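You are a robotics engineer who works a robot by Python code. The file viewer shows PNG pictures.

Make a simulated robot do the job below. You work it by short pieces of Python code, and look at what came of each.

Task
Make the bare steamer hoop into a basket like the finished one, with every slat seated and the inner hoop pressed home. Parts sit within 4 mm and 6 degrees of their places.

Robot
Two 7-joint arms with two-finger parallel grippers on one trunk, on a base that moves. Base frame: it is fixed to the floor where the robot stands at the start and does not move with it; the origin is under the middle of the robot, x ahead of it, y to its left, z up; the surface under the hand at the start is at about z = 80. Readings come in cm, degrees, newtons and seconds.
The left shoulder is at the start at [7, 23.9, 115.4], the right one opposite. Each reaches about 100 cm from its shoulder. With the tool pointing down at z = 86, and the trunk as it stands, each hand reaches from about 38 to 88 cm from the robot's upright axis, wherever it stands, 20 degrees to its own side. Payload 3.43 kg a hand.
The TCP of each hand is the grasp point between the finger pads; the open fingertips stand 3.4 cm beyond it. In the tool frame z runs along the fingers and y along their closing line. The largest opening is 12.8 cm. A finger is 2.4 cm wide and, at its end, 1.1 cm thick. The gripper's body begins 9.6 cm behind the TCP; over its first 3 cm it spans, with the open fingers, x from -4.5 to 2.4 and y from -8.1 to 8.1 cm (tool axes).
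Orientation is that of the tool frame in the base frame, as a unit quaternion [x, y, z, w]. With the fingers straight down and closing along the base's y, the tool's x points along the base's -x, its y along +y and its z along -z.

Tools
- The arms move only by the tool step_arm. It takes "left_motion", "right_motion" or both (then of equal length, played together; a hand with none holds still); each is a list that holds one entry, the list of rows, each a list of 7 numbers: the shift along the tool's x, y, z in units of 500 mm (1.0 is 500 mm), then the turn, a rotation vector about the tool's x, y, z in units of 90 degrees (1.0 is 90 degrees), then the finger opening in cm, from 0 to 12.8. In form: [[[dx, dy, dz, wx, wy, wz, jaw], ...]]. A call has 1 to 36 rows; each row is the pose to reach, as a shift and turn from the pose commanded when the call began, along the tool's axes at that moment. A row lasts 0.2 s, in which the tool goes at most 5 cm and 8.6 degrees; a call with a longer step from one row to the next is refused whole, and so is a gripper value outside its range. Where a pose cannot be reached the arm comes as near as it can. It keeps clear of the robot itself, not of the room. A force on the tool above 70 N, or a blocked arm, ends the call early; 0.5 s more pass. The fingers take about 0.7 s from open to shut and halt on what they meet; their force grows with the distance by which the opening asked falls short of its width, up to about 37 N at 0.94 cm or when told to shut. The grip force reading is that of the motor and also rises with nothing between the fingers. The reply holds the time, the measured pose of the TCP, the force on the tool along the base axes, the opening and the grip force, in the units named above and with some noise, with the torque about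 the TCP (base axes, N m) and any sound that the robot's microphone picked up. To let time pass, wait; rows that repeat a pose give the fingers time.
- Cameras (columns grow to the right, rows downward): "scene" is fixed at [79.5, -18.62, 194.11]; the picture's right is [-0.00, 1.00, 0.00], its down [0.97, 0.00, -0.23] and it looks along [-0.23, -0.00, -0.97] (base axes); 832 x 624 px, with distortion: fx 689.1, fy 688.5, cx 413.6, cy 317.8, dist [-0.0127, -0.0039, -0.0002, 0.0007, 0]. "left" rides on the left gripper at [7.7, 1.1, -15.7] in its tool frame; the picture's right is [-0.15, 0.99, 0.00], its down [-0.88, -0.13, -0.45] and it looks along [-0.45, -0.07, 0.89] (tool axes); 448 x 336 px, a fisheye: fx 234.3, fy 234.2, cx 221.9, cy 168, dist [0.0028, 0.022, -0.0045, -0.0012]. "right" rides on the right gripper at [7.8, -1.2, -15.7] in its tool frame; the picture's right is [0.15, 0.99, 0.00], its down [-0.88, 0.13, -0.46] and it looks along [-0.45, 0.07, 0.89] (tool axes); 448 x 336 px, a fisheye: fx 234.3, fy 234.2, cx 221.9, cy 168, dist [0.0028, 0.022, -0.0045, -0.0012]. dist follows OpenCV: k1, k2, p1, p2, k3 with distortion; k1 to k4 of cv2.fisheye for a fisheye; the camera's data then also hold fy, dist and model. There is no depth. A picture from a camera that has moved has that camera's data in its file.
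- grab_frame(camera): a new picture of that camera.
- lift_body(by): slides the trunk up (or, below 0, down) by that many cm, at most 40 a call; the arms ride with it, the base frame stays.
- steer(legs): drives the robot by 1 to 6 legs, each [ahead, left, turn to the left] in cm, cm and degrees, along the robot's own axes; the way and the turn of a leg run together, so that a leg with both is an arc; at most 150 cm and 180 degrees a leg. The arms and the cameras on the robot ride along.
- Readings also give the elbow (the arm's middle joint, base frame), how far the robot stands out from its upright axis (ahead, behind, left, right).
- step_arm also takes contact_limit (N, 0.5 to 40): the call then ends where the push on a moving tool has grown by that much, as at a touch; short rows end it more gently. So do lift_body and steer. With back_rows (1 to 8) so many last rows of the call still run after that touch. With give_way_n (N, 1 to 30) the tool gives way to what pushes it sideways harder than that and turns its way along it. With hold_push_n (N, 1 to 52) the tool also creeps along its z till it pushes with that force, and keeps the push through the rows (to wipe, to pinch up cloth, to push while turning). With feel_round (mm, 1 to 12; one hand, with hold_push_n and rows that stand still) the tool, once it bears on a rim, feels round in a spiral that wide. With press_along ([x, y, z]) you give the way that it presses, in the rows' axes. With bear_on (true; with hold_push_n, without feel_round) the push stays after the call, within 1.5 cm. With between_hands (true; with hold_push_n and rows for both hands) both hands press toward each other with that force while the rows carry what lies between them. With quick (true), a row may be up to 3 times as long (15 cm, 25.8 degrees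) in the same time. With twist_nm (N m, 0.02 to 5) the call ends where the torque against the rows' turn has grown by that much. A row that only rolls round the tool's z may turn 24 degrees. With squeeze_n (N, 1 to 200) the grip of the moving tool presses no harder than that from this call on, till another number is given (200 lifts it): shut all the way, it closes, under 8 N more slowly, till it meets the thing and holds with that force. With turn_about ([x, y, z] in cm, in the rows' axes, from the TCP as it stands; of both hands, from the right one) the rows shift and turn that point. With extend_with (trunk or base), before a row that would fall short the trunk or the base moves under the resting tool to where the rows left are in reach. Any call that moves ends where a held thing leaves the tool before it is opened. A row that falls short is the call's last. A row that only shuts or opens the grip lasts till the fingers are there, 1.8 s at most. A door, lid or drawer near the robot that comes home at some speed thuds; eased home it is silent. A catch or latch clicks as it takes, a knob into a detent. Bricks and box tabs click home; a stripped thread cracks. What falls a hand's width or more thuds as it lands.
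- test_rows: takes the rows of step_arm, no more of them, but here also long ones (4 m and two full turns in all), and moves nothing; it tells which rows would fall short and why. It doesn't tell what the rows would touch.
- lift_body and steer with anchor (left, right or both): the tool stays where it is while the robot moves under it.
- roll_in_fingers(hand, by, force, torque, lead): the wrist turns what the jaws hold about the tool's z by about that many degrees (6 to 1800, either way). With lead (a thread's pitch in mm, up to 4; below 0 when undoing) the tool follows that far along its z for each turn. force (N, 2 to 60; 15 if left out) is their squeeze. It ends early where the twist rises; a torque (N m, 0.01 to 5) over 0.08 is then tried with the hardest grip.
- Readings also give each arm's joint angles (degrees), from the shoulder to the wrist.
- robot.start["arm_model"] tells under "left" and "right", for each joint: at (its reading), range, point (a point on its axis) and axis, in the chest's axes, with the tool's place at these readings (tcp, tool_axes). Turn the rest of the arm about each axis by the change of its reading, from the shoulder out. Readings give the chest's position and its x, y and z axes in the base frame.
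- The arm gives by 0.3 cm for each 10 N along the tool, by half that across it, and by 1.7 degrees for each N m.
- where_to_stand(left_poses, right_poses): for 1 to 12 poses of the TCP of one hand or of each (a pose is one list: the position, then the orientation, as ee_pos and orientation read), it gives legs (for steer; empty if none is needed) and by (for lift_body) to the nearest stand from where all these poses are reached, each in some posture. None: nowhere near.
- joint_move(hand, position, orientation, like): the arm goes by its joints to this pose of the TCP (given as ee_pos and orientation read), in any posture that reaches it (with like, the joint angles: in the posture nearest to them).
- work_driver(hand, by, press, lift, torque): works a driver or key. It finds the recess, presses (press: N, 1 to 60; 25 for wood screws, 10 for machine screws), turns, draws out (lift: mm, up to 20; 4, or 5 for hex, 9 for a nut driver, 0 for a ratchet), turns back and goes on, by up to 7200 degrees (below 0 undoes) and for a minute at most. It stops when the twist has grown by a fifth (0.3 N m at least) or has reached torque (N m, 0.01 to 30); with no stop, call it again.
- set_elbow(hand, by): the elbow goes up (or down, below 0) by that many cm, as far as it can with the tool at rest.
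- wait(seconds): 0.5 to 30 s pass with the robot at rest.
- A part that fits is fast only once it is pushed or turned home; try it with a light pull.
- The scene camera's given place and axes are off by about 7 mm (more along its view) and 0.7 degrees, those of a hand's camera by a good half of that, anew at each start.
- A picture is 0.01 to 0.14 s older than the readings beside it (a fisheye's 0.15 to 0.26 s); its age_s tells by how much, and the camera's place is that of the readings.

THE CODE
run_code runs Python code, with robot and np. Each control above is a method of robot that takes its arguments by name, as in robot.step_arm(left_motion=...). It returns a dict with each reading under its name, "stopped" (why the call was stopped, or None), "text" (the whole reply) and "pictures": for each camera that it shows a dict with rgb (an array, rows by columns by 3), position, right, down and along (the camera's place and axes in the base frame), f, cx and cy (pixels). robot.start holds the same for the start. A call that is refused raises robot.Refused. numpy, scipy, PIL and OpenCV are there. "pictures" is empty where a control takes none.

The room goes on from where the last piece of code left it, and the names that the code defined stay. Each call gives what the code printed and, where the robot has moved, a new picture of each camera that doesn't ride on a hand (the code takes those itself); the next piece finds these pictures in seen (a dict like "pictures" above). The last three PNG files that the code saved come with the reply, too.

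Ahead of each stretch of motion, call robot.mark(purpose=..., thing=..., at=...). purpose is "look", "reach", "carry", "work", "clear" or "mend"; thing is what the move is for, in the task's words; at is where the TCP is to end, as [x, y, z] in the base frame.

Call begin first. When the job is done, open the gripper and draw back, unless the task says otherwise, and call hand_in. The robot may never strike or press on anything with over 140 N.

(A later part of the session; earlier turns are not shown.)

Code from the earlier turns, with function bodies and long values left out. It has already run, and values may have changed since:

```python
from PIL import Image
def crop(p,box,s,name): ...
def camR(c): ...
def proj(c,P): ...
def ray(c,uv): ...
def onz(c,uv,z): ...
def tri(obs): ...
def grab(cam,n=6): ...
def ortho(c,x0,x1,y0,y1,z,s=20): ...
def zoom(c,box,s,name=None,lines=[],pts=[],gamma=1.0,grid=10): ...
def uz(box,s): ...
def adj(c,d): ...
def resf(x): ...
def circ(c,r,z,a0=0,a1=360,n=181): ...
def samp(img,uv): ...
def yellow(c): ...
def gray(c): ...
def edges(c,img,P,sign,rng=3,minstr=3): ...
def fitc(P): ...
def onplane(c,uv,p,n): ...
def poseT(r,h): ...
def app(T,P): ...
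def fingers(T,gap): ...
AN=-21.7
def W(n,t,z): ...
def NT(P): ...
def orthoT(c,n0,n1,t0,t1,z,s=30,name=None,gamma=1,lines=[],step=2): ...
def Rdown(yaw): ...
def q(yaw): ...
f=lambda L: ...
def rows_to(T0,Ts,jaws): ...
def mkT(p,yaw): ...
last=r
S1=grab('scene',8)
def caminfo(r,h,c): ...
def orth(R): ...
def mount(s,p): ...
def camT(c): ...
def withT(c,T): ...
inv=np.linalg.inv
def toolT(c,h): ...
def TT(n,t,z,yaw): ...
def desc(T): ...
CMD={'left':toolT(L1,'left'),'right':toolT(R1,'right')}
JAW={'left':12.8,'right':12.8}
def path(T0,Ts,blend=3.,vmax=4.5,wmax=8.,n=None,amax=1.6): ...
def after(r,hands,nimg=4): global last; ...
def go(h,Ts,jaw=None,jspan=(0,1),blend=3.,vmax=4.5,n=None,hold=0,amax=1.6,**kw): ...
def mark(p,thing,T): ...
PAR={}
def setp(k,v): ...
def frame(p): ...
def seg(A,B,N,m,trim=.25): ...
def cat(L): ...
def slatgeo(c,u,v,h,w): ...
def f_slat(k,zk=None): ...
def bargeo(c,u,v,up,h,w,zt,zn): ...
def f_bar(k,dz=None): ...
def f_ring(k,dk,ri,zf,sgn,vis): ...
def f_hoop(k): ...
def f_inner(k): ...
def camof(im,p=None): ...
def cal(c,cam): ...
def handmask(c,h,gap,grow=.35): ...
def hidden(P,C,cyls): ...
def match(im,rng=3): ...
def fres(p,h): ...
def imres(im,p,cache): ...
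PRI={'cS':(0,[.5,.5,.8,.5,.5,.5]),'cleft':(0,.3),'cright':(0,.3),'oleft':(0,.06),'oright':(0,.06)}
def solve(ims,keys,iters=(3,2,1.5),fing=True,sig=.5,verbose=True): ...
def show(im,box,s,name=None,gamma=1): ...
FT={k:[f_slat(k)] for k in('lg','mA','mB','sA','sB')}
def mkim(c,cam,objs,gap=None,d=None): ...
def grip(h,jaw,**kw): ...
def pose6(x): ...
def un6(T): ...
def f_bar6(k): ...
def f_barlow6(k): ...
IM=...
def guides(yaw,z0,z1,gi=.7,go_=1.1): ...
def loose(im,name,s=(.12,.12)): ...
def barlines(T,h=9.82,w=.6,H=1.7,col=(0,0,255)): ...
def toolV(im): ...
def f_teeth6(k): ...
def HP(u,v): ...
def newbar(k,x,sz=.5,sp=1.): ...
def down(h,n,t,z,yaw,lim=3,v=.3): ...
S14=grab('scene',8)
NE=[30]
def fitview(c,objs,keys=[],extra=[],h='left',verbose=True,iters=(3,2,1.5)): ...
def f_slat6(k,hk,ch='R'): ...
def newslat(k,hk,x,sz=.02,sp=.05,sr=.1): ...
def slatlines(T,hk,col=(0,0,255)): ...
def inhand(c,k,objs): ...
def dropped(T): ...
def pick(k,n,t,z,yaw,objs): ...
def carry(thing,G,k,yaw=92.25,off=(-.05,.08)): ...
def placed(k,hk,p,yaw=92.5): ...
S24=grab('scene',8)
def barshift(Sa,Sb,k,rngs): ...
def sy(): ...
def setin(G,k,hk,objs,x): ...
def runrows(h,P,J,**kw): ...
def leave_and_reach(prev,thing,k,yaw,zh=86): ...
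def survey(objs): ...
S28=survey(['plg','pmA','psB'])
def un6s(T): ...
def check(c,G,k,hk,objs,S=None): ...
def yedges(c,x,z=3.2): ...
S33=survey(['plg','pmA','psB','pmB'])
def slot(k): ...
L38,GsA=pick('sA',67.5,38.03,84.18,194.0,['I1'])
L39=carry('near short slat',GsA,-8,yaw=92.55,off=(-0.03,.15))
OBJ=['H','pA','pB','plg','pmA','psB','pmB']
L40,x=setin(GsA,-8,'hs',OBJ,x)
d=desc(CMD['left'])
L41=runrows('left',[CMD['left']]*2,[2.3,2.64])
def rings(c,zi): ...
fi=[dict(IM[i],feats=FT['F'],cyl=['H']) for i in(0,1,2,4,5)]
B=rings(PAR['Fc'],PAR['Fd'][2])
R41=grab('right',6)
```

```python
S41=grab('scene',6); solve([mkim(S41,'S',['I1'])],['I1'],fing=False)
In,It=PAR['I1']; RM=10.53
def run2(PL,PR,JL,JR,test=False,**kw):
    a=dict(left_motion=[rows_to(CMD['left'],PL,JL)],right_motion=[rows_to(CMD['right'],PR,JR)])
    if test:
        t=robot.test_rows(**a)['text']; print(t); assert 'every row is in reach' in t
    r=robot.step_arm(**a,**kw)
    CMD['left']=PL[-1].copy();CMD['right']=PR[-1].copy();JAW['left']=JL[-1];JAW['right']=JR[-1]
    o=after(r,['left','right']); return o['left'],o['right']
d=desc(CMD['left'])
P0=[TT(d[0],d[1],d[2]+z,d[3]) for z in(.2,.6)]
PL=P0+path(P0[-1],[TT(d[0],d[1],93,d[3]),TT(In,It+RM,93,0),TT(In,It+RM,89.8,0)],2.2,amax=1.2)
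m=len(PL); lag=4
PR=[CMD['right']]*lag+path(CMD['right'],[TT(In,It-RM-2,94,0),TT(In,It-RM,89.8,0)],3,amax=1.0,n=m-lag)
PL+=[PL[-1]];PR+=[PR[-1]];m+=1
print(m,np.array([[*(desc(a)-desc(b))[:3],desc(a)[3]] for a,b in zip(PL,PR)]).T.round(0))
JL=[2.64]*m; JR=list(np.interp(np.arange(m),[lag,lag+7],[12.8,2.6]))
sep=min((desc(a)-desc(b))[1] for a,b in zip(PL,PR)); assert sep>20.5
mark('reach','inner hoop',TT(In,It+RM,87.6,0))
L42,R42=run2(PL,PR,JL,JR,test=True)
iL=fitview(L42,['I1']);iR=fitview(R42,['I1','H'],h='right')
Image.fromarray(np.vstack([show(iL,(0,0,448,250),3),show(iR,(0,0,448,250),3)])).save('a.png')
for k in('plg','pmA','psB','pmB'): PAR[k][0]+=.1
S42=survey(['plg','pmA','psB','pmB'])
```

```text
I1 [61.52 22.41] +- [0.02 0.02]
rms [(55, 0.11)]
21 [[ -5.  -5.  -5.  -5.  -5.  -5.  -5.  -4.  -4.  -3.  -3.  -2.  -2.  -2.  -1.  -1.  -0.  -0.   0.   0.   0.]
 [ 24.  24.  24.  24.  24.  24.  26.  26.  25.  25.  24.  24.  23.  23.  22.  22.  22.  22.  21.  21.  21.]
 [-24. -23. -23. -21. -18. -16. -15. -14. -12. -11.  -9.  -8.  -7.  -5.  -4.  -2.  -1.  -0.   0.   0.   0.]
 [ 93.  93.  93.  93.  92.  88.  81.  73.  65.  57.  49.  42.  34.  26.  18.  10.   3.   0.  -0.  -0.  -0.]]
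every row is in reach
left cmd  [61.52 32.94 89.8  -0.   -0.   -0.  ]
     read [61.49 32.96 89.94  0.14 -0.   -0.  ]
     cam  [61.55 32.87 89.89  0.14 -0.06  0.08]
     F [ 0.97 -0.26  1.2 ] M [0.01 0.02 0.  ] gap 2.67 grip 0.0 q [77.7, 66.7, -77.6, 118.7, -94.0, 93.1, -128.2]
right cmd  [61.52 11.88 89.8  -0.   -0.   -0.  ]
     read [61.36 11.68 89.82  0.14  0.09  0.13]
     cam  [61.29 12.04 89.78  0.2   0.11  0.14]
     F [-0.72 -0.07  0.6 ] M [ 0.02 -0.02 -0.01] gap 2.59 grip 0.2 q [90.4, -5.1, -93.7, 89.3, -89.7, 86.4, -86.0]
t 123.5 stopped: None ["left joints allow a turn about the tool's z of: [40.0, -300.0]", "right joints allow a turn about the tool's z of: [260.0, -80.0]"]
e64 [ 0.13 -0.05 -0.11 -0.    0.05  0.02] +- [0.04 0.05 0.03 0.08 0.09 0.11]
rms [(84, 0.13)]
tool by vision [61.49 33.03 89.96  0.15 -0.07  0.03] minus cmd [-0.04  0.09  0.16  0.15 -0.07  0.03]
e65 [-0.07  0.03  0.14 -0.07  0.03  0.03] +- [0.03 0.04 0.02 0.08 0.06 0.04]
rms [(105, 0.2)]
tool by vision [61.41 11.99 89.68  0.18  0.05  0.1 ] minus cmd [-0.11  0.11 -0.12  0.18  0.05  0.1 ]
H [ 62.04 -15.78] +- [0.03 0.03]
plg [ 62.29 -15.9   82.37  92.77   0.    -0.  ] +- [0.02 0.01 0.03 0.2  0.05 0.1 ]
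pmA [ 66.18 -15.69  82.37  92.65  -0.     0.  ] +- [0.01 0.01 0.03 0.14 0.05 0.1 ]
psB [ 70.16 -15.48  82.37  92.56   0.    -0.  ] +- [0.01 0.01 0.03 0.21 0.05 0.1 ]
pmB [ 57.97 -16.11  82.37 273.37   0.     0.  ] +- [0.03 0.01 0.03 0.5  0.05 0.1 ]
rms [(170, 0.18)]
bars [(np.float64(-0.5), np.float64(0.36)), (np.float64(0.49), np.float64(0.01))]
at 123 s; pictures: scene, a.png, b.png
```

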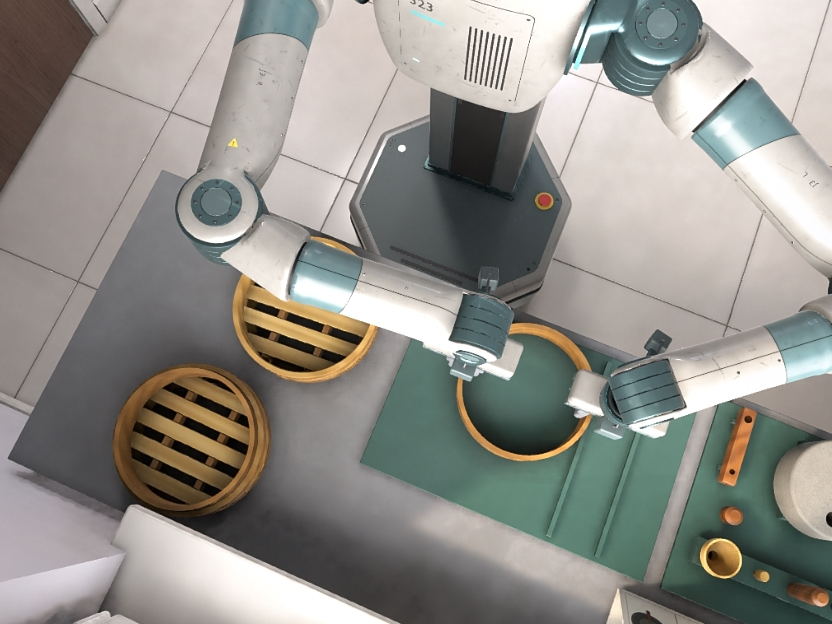

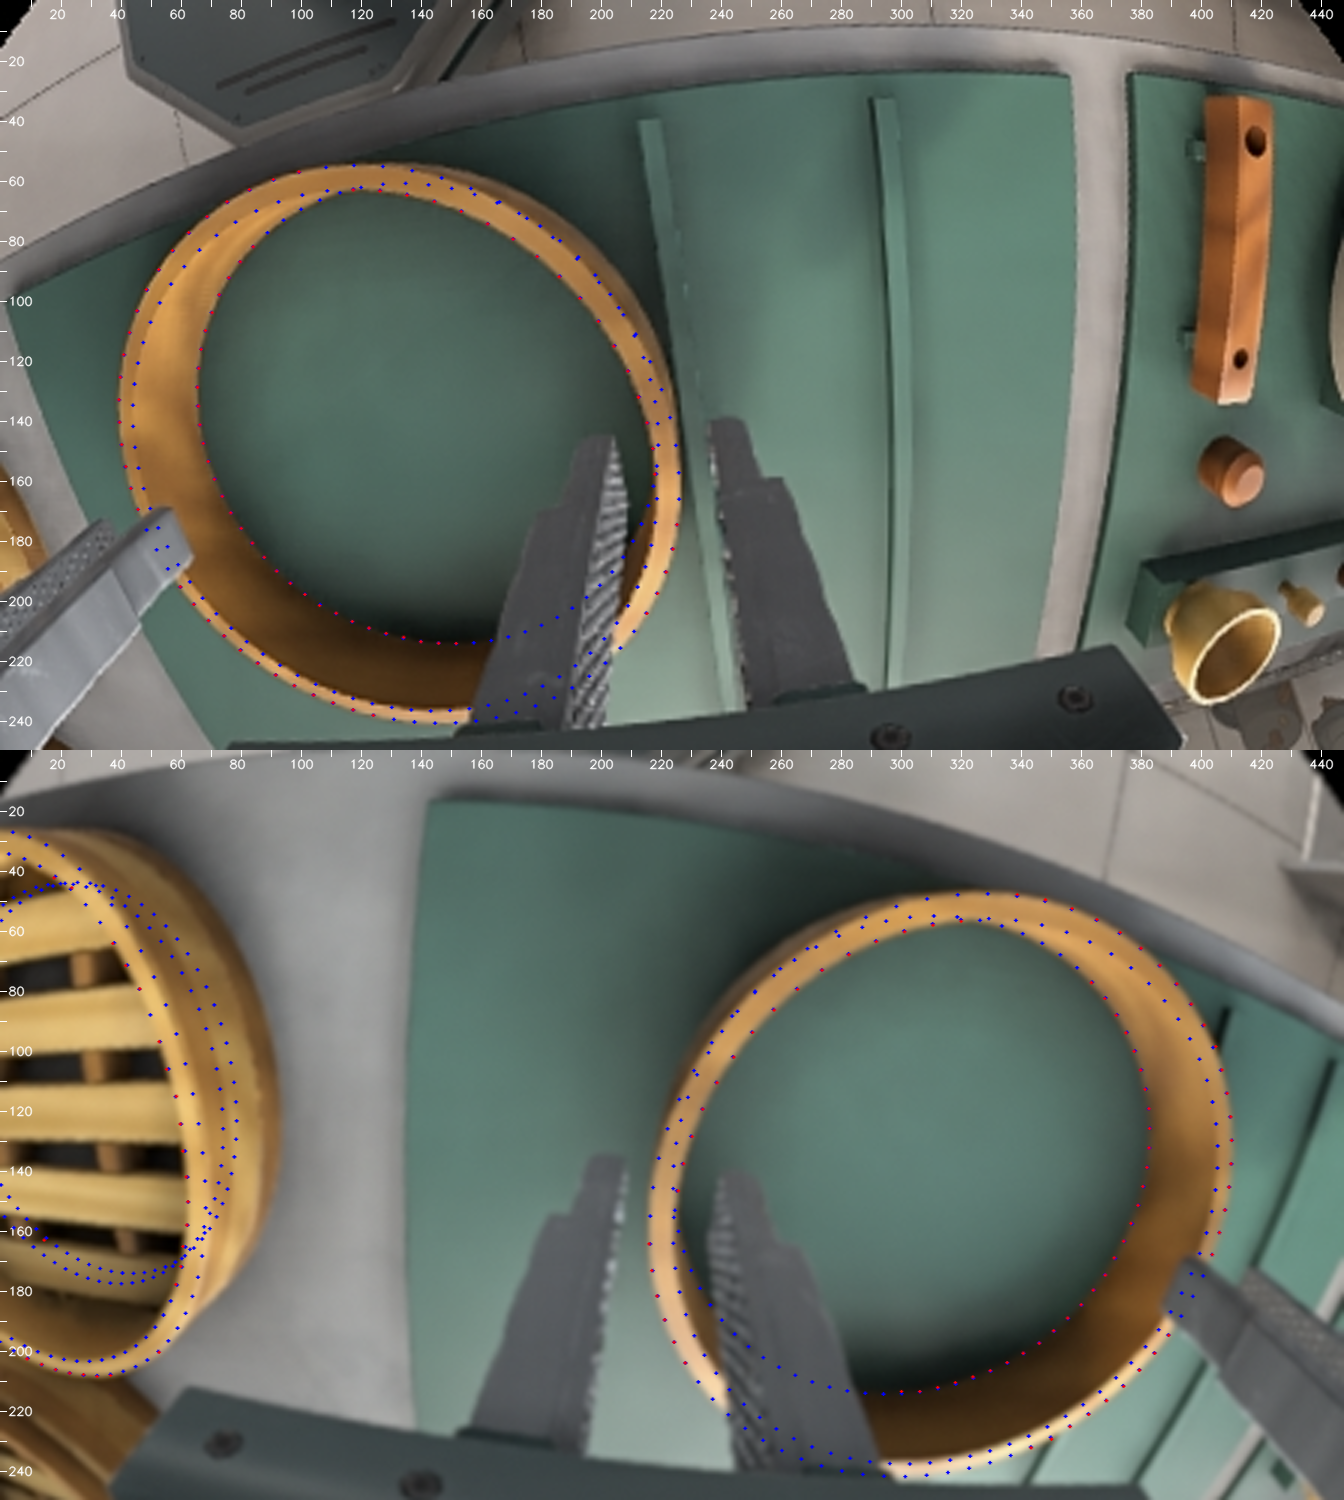

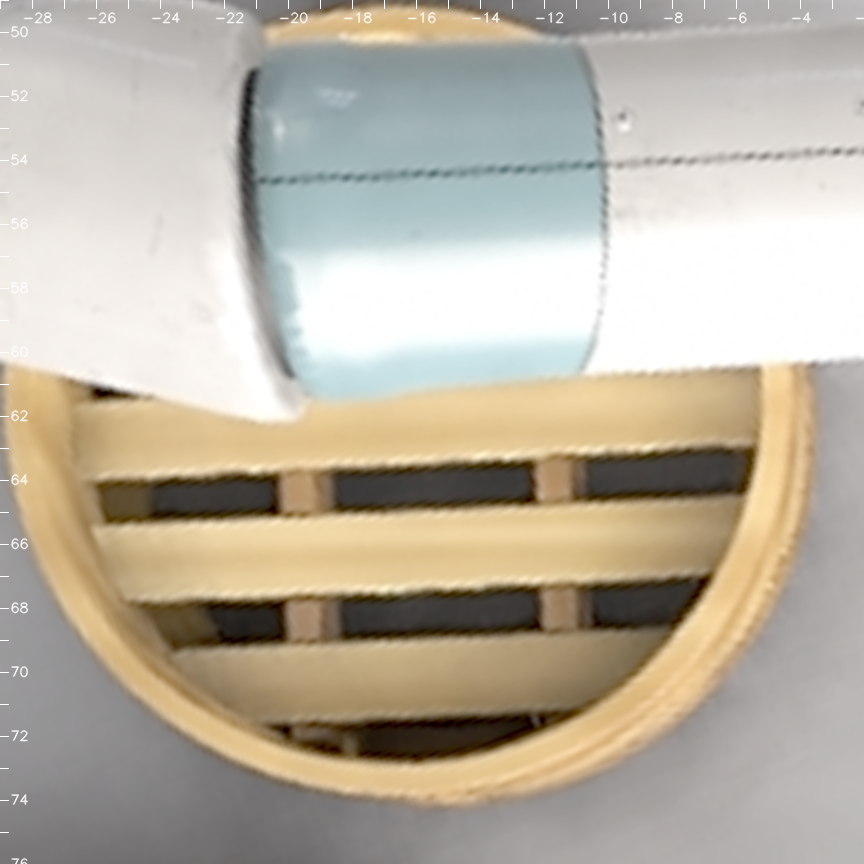

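```python
PL=path(CMD['left'],[TT(61.54,32.87,87.58,-.1)],amax=.5,n=5);PR=path(CMD['right'],[TT(61.62,11.79,87.72,-.1)],amax=.5,n=5)
L43,R43=run2(PL,PR,[2.64]*5,[2.6]*5); assert not last['stopped']
assert max(abs(last['left_wrist_force'][2]),abs(last['right_wrist_force'][2]))<2.5
L44,R44=run2([CMD['left']],[CMD['right']],[0],[0],squeeze_n=200)
FT['H']=f_hoop('H')
setp('I2',PAR['I1']);FT['I2']=f_inner('I2')
S44=grab('scene',6); solve([mkim(S44,'S',['I2'])],['I2'],fing=False)
iL=fitview(L44,['I2']);iR=fitview(R44,['I2'],h='right')
TI=pose6([*PAR['I2'],PAR['Id'][2],0,0,0]); GL=inv(toolV(iL))@TI; GR=inv(toolV(iR))@TI; print(GL[:3,3],GR[:3,3])
Image.fromarray(np.vstack([show(iL,(0,0,448,250),3),show(iR,(0,0,448,250),3)])).save('a.png')
for c in(S1,S14,S24,S28,S33): solve([mkim(c,'S',['H'])],['H'],fing=False)
```

```text
left cmd  [61.54 32.87 87.58 -0.1  -0.   -0.  ]
     read [61.53 32.86 87.42 -0.31 -0.02  0.11]
     cam  [61.52 32.87 87.64 -0.36  0.03  0.09]
     F [ 0.98 -0.58  0.6 ] M [ 0.    0.   -0.01] gap 2.67 grip 0.1 q [77.8, 66.8, -81.3, 118.5, -95.6, 90.0, -128.6]
right cmd  [61.62 11.79 87.72 -0.1  -0.   -0.  ]
     read [61.52 11.84 87.81  0.14  0.07  0.25]
     cam  [61.45 11.73 87.66  0.08  0.09  0.21]
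     F [0.22 0.52 0.  ] M [ 0.02 -0.02  0.01] gap 2.59 grip 0.1 q [89.0, -5.1, -94.9, 88.9, -91.0, 85.3, -86.3]
t 124.9 stopped: None ["left joints allow a turn about the tool's z of: [40.0, -300.0]", "right joints allow a turn about the tool's z of: [260.0, -80.0]"]
left cmd  [61.54 32.87 87.58 -0.1  -0.   -0.  ]
     read [61.55 32.92 87.42 -0.2  -0.   -0.  ]
     cam  [61.52 32.95 87.65 -0.24 -0.1   0.25]
     F [0.82 0.11 0.1 ] M [-0.05 -0.09  0.04] gap 0.73 grip 37.1 q [77.8, 66.8, -81.2, 118.4, -95.5, 90.0, -128.8]
right cmd  [61.62 11.79 87.72 -0.1  -0.   -0.  ]
     read [61.41 11.75 87.86 -0.09  0.07  0.25]
     cam  [61.47 11.9  87.75 -0.26  0.12  0.19]
     F [-0.87  0.3   0.1 ] M [ 0.02 -0.01  0.09] gap 0.74 grip 37.4 q [88.9, -5.2, -94.9, 88.8, -91.0, 85.3, -86.0]
t 125.4 stopped: None ["left joints allow a turn about the tool's z of: [40.0, -300.0]", "right joints allow a turn about the tool's z of: [260.0, -80.0]"]
I2 [61.51 22.4 ] +- [0.01 0.02]
rms [(60, 0.11)]
e66 [-0.04 -0.11 -0.04  0.08  0.04  0.05] +- [0.04 0.05 0.04 0.09 0.09 0.11]
rms [(73, 0.16)]
tool by vision [61.38 32.95 87.62 -0.27 -0.03  0.18] minus cmd [-0.16  0.08  0.04 -0.17 -0.03  0.18]
e67 [-0.02 -0.02  0.03  0.01 -0.    0.  ] +- [0.04 0.05 0.04 0.1  0.1  0.11]
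rms [(73, 0.21)]
tool by vision [61.48 11.88 87.71 -0.26  0.13  0.19] minus cmd [-0.14  0.09 -0.01 -0.16  0.13  0.19]
[ -0.17 -10.54   2.5 ] [ 0.01 10.53  2.52]
H [ 62.28 -15.88] +- [0.02 0.02]
rms [(41, 0.04)]
H [ 62.12 -15.83] +- [0.02 0.02]
rms [(41, 0.1)]
H [ 62.11 -15.83] +- [0.02 0.02]
rms [(41, 0.04)]
H [ 62.06 -15.83] +- [0.02 0.02]
rms [(41, 0.11)]
H [ 62.04 -15.77] +- [0.02 0.02]
rms [(41, 0.11)]
at 125 s; pictures: scene, a.png
```

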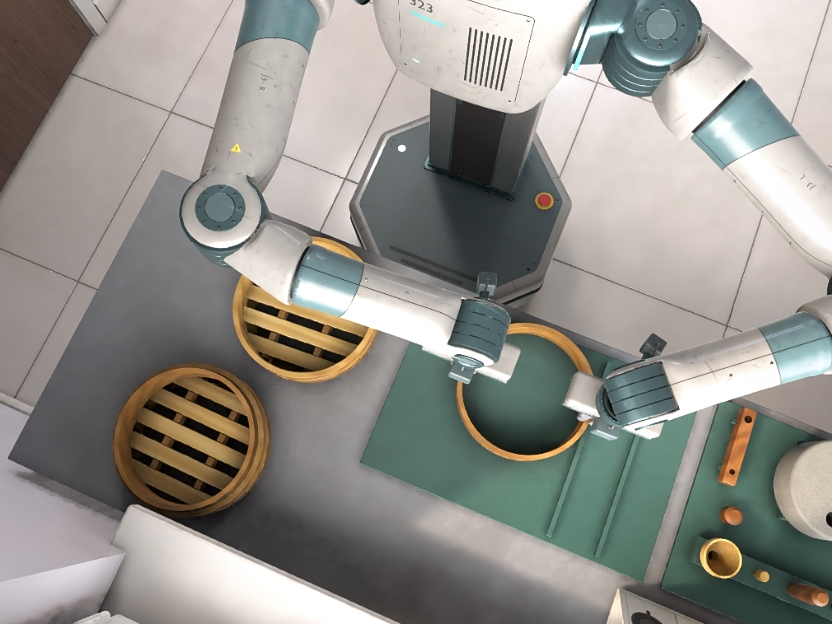

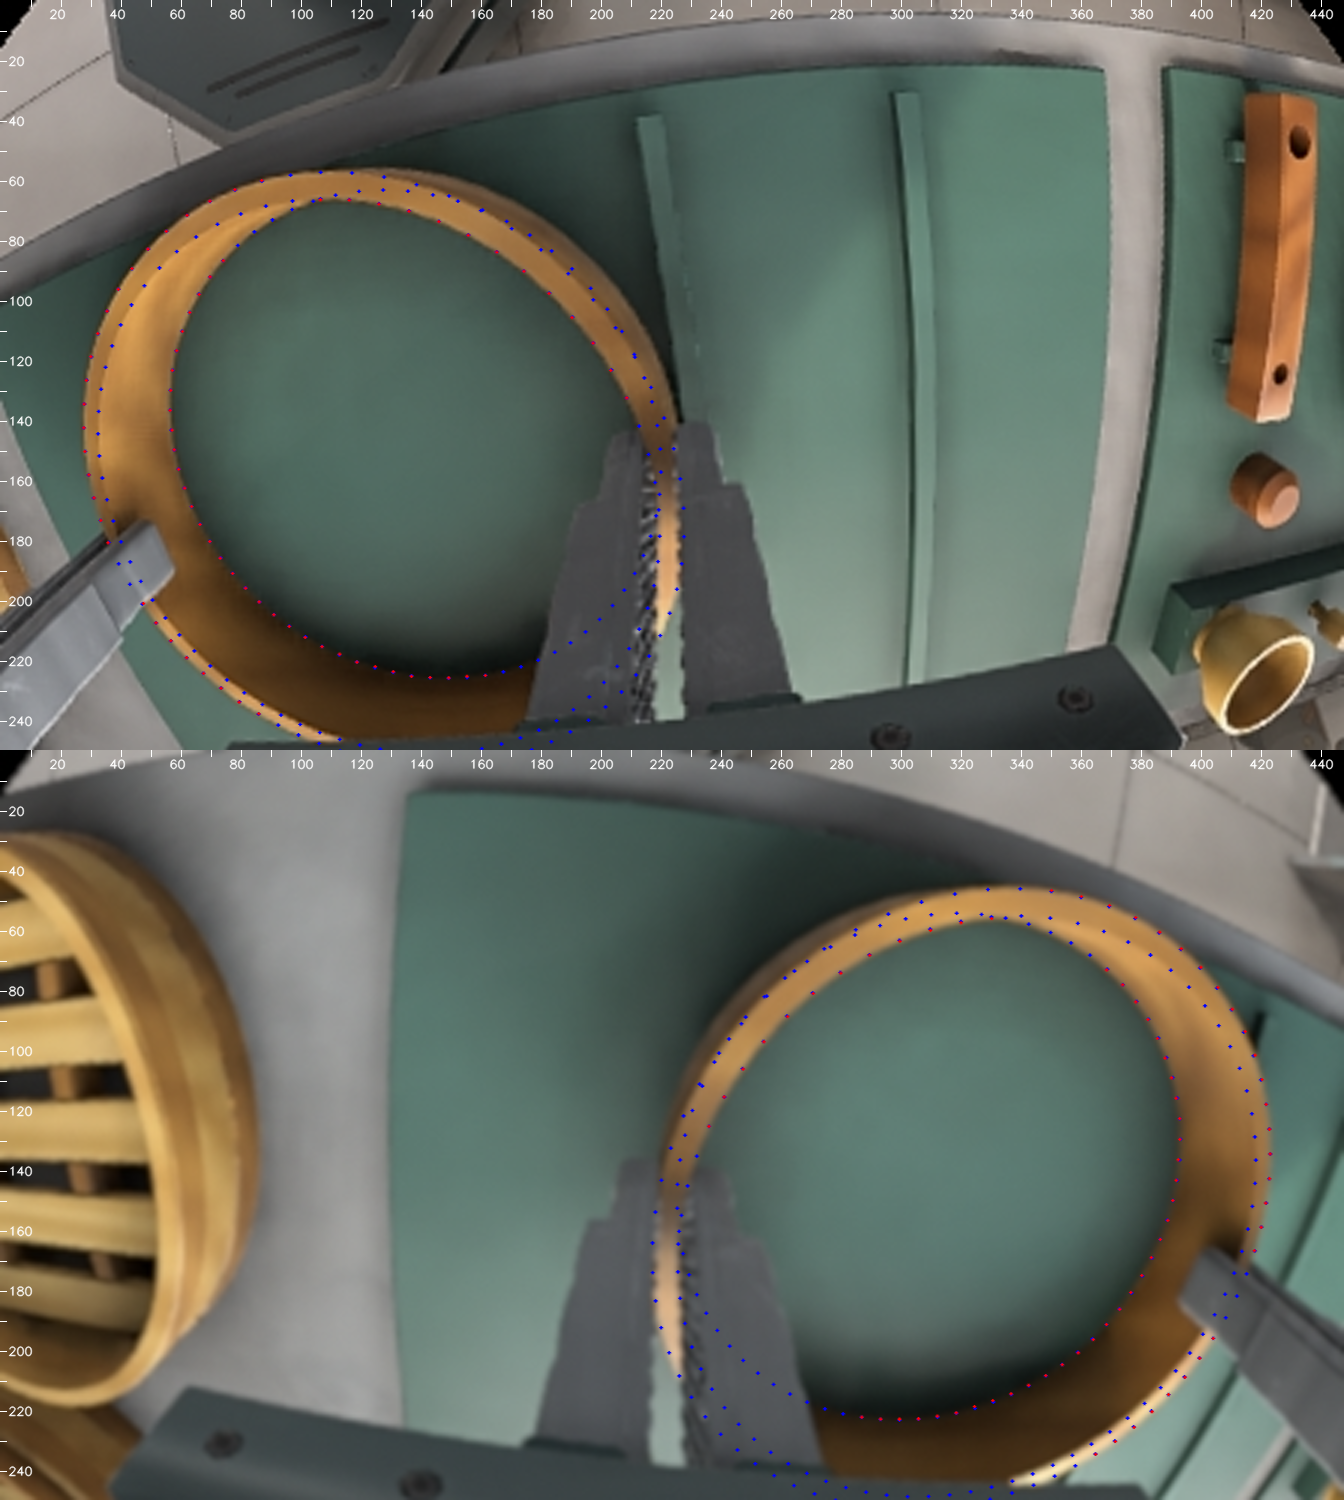

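```python
def shift2(ds,hold=0,test=False,blend=2.5,vmax=3.2,amax=.9,**kw):
    Q=path(np.eye(4),[pose6([*d,-AN,0,0]) for d in ds],blend,vmax,amax=amax); Q+=[Q[-1]]*hold
    PL=[q@CMD['left'] for q in Q];PR=[q@CMD['right'] for q in Q]
    return run2(PL,PR,[JAW['left']]*len(Q),[JAW['right']]*len(Q),test=test,**kw)
C44={h:CMD[h].copy() for h in CMD}
dn,dt=62.04-61.51-.05,-15.78-22.40+.1
mark('carry','inner hoop',TT(62.04,-15.78+RM,89.5,0))
L45,R45=shift2([(0,-.2,8.5),(dn,dt,8.5),(dn,dt,5.7)],hold=2,test=True)
S45=grab('scene',8)
def f_ring6(k,ri,dz,sgn,vis,ch='Y'):
    def f(p):
        T=pose6([*p[k][:3],0,*p[k][3:]]); a=np.radians(np.arange(0,360,5.))[:,None]; e=np.cos(a)*T[:3,0]+np.sin(a)*T[:3,1]
        return T[:3,3]+dz*T[:3,2]+p['Id'][ri]*e,np.cross(T[:3,2],e),sgn*e
    return dict(f=f,ch=ch,vis=vis,k=k)
def hooplines(T):
    return [(app(T,circ([0,0],PAR['Id'][i],z)),col) for i,z,col in((0,0,(255,0,0)),(1,0,(255,0,0)),(1,-4.62,(255,0,255)))]+[(circ(W(*PAR['H'],0),PAR['Hd'][i],PAR['Hd'][2]),(0,0,255)) for i in(0,1)]
zoom(L45,(0,20,300,260),5,'a.png',gamma=.8);zoom(R45,(148,20,448,260),5,'b.png',gamma=.8);zoom(S45,(215,220,395,390),7,'c.png',gamma=.8);
```

```text
every row is in reach
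left cmd  [62.02 -5.21 93.28 -0.1  -0.   -0.  ]
     read [61.97 -5.23 93.15 -0.09  0.07  0.25]
     cam  [61.91 -5.12 93.25 -0.    0.14  0.26]
     F [0.6  2.82 0.6 ] M [-0.14  0.04  0.09] gap 0.72 grip 36.7 q [85.7, 17.3, -82.3, 110.0, -91.9, 97.1, -87.5]
right cmd  [ 62.1  -26.29  93.42  -0.1   -0.    -0.  ]
     read [ 62.08 -26.26  93.45   0.14  -0.2    0.43]
     cam  [ 62.   -26.23  93.6    0.1   -0.17   0.42]
     F [-0.17 -2.54 -2.1 ] M [-0.15 -0.07  0.15] gap 0.73 grip 36.9 q [92.9, 46.2, -90.7, 121.4, -88.0, 90.5, -105.1]
t 130.6 stopped: None ["left joints allow a turn about the tool's z of: [80.0, -260.0]", "right joints allow a turn about the tool's z of: [270.0, -60.0]"]
at 131 s; pictures: scene, a.png, b.png, c.png
```

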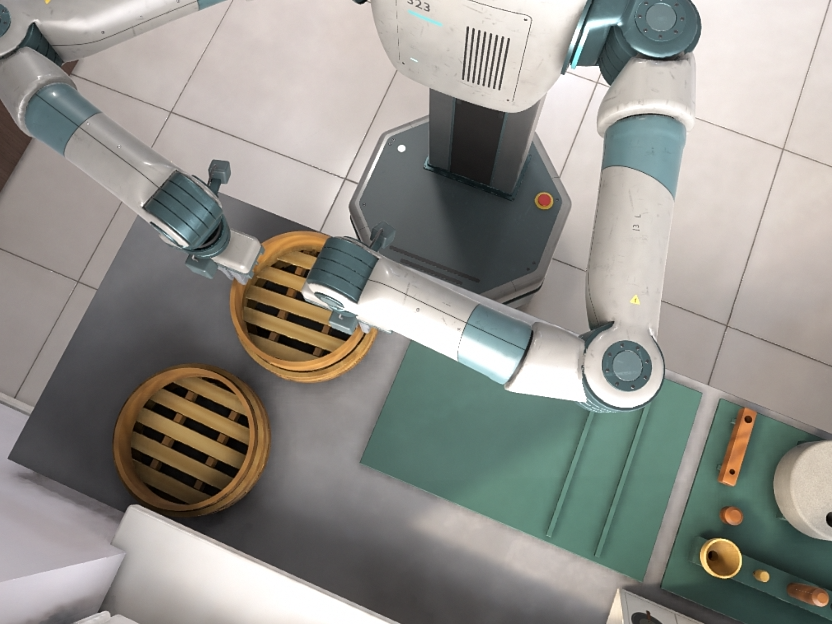

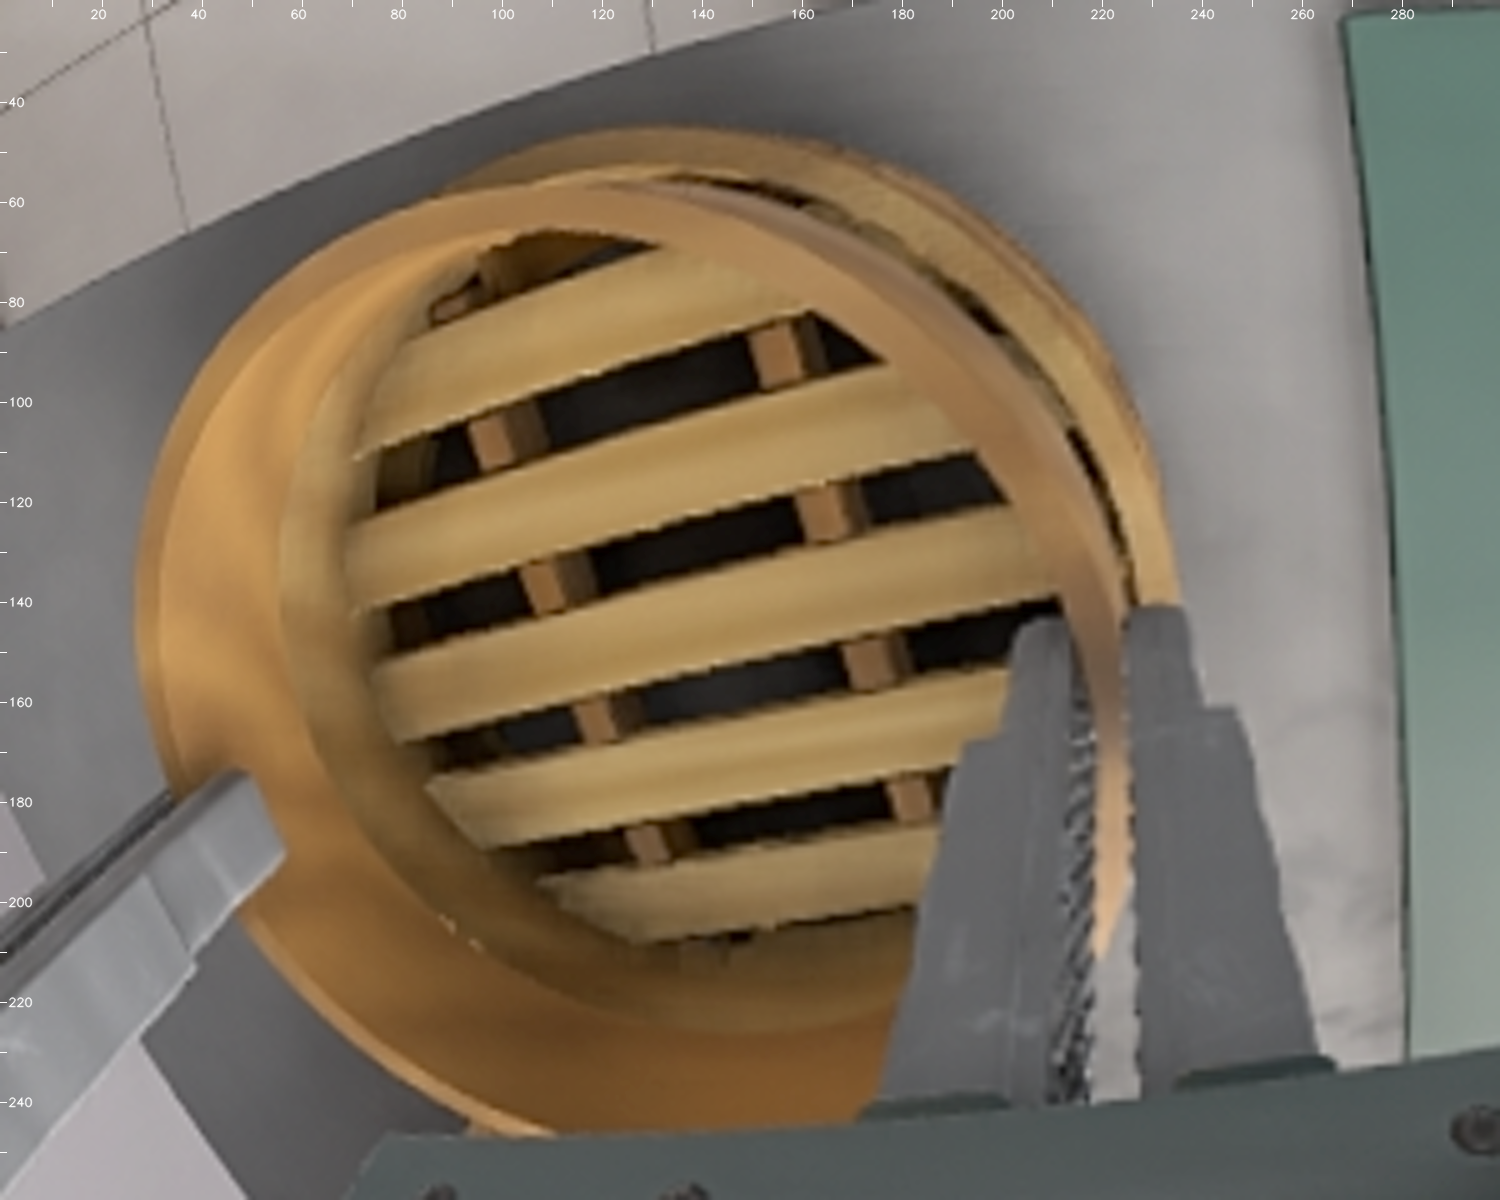

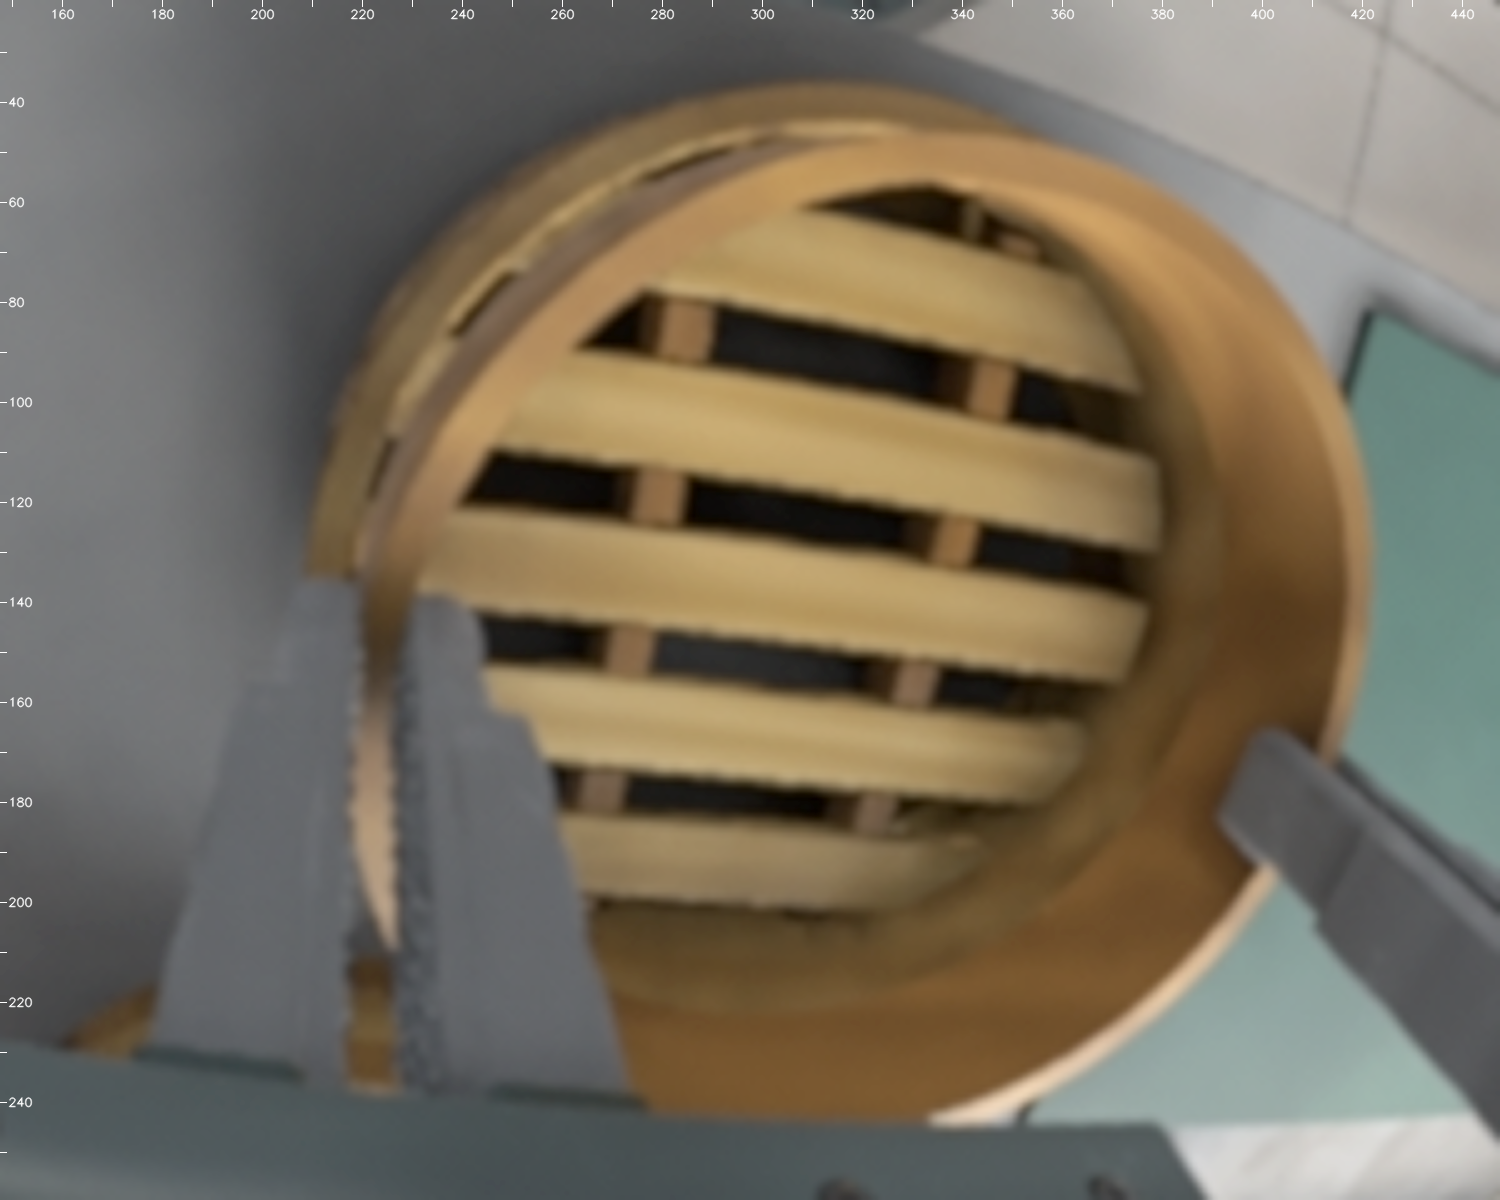

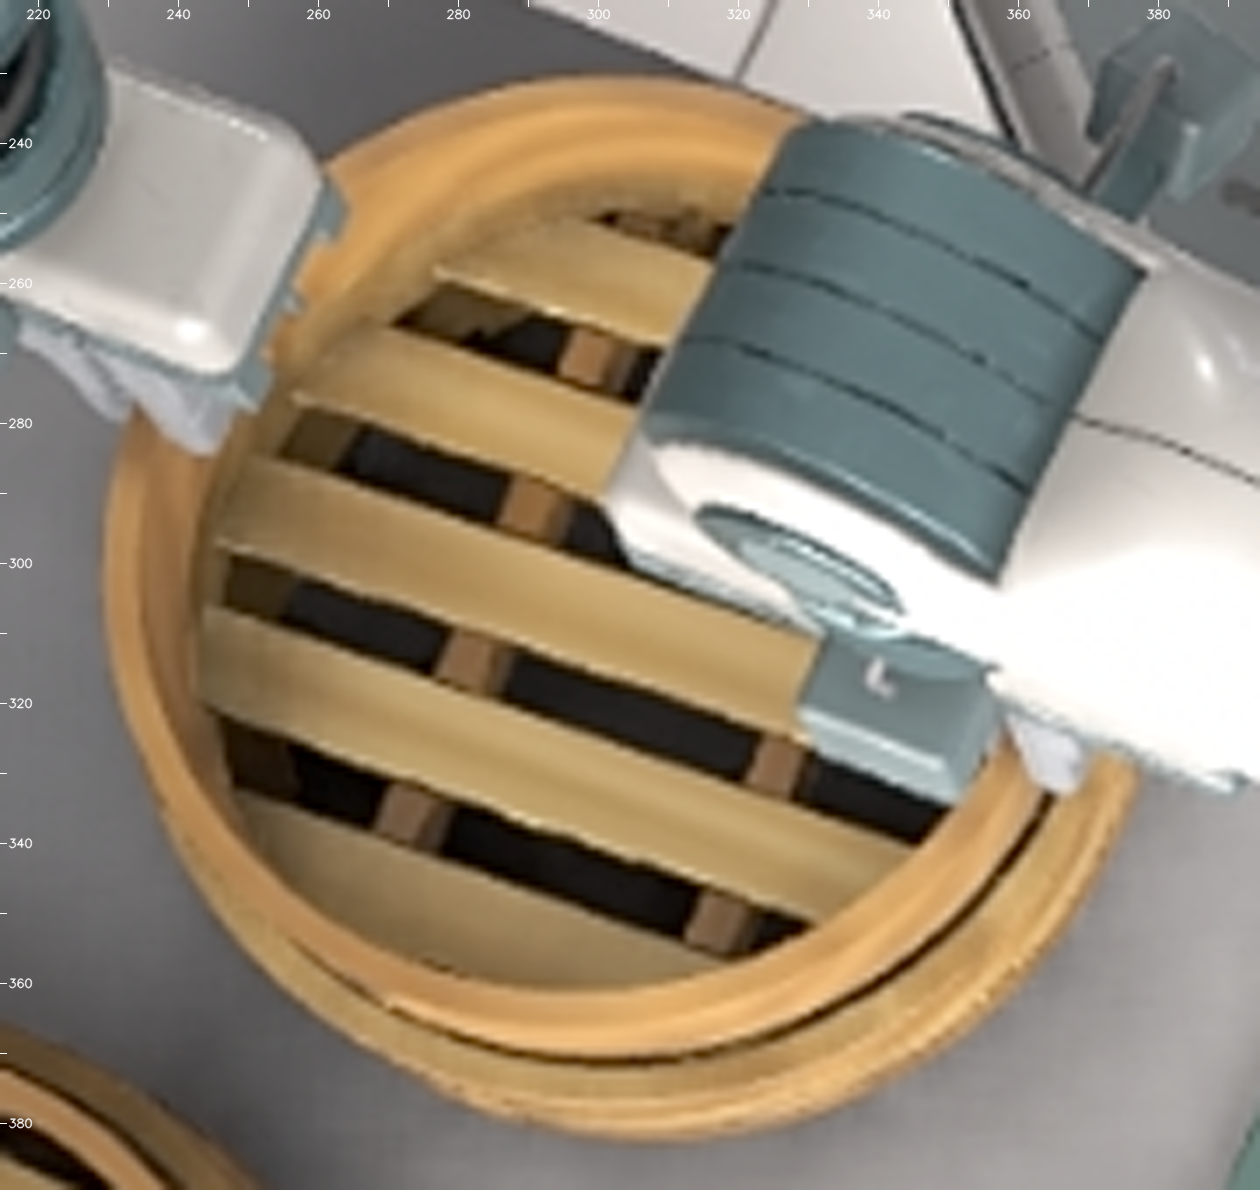

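```python
SL=['psA','pmB','plg','pmA','psB']
for k,n in zip(SL,[54.12,58.22,62.22,66.18,70.16]): PAR[k][0]=n; PAR[k][3]=92.7+180*(k in('psA','pmB')); PRI[k]=(PAR[k].copy(),[9,.01,.5,9,2,.1])
PAR['pA'][0]=62.38;PAR['pB'][0]=62.03
Id0=PAR['Id'].copy()
def fithoop(k,L,R,S,z,extra=[]):
    setp(k,[*PAR['H'],z,0,0]); PRI[k]=(PAR[k].copy(),[9,9,1,1,1])
    FT[k]=[f_ring6(k,0,0,1,'farback'),f_ring6(k,1,0,-1,'back','R')]
    PAR['Id'][2]=z
    ims=[]
    for c,h in((L,'left'),(R,'right')):
        NE[0]+=1; ims.append(loose(mkim(c,h,['H',k,'pA','pB']+SL,c['gap']),'e%d'%NE[0]))
    s=mkim(S,'S',['H',k]+SL); s['feats']=s['feats']+[f_ring6(k,0,0,1,'back')]; ims.append(s)
    solve(ims,[k,ims[0]['d'],ims[1]['d']]+extra,fing=False,iters=(2.5,1.5,1.2))
    PAR['Id'][2]=Id0[2]
    print('via left',un6(toolV(ims[0])@GL),'\nvia right',un6(toolV(ims[1])@GR),'\nH',PAR['H'])
    return ims
i45=fithoop('I3',L45,R45,S45,90.85,SL)
B=hooplines(pose6([*PAR['I3'][:3],0,*PAR['I3'][3:]]))
zoom(camof(i45[0]),(0,20,300,260),5,'a.png',gamma=.8,lines=B);zoom(camof(i45[1]),(148,20,448,260),5,'b.png',gamma=.8,lines=B);zoom(camof(i45[2]),(215,220,395,390),7,'c.png',gamma=.8,lines=B);
```

```text
I3 [ 62.11 -15.79  90.7    0.22  -0.74] +- [0.02 0.02 0.03 0.16 0.15]
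e68 [-0.14 -0.03  0.21  0.04 -0.05 -0.12] +- [0.05 0.05 0.04 0.09 0.1  0.08]
e69 [-0.04 -0.07  0.21  0.03 -0.04 -0.05] +- [0.05 0.05 0.05 0.1  0.1  0.09]
psA [ 54.16 -16.23  82.53 272.83   2.68  -0.  ] +- [0.01 0.01 0.09 0.15 1.08 0.1 ]
pmB [ 58.2  -16.11  82.5  273.14   1.68   0.01] +- [0.02 0.01 0.08 0.13 0.67 0.1 ]
plg [ 62.2  -15.9   82.2   93.04   0.36  -0.02] +- [0.01 0.01 0.06 0.16 0.51 0.1 ]
pmA [ 66.16 -15.69  82.23  92.69   0.2   -0.01] +- [0.01 0.01 0.05 0.14 0.4  0.1 ]
psB [ 70.14 -15.48  82.22  92.58   0.26  -0.01] +- [0.02 0.01 0.05 0.32 0.64 0.1 ]
rms [(252, 0.21), (221, 0.45), (193, 0.21)]
via left [ 62.12 -15.83  90.61   0.35   0.23  -0.18] 
via right [ 62.01 -15.77  90.77   0.39  -0.28  -0.3 ] 
H [ 62.04 -15.77]
at 131 s; pictures: a.png, b.png, c.png
```

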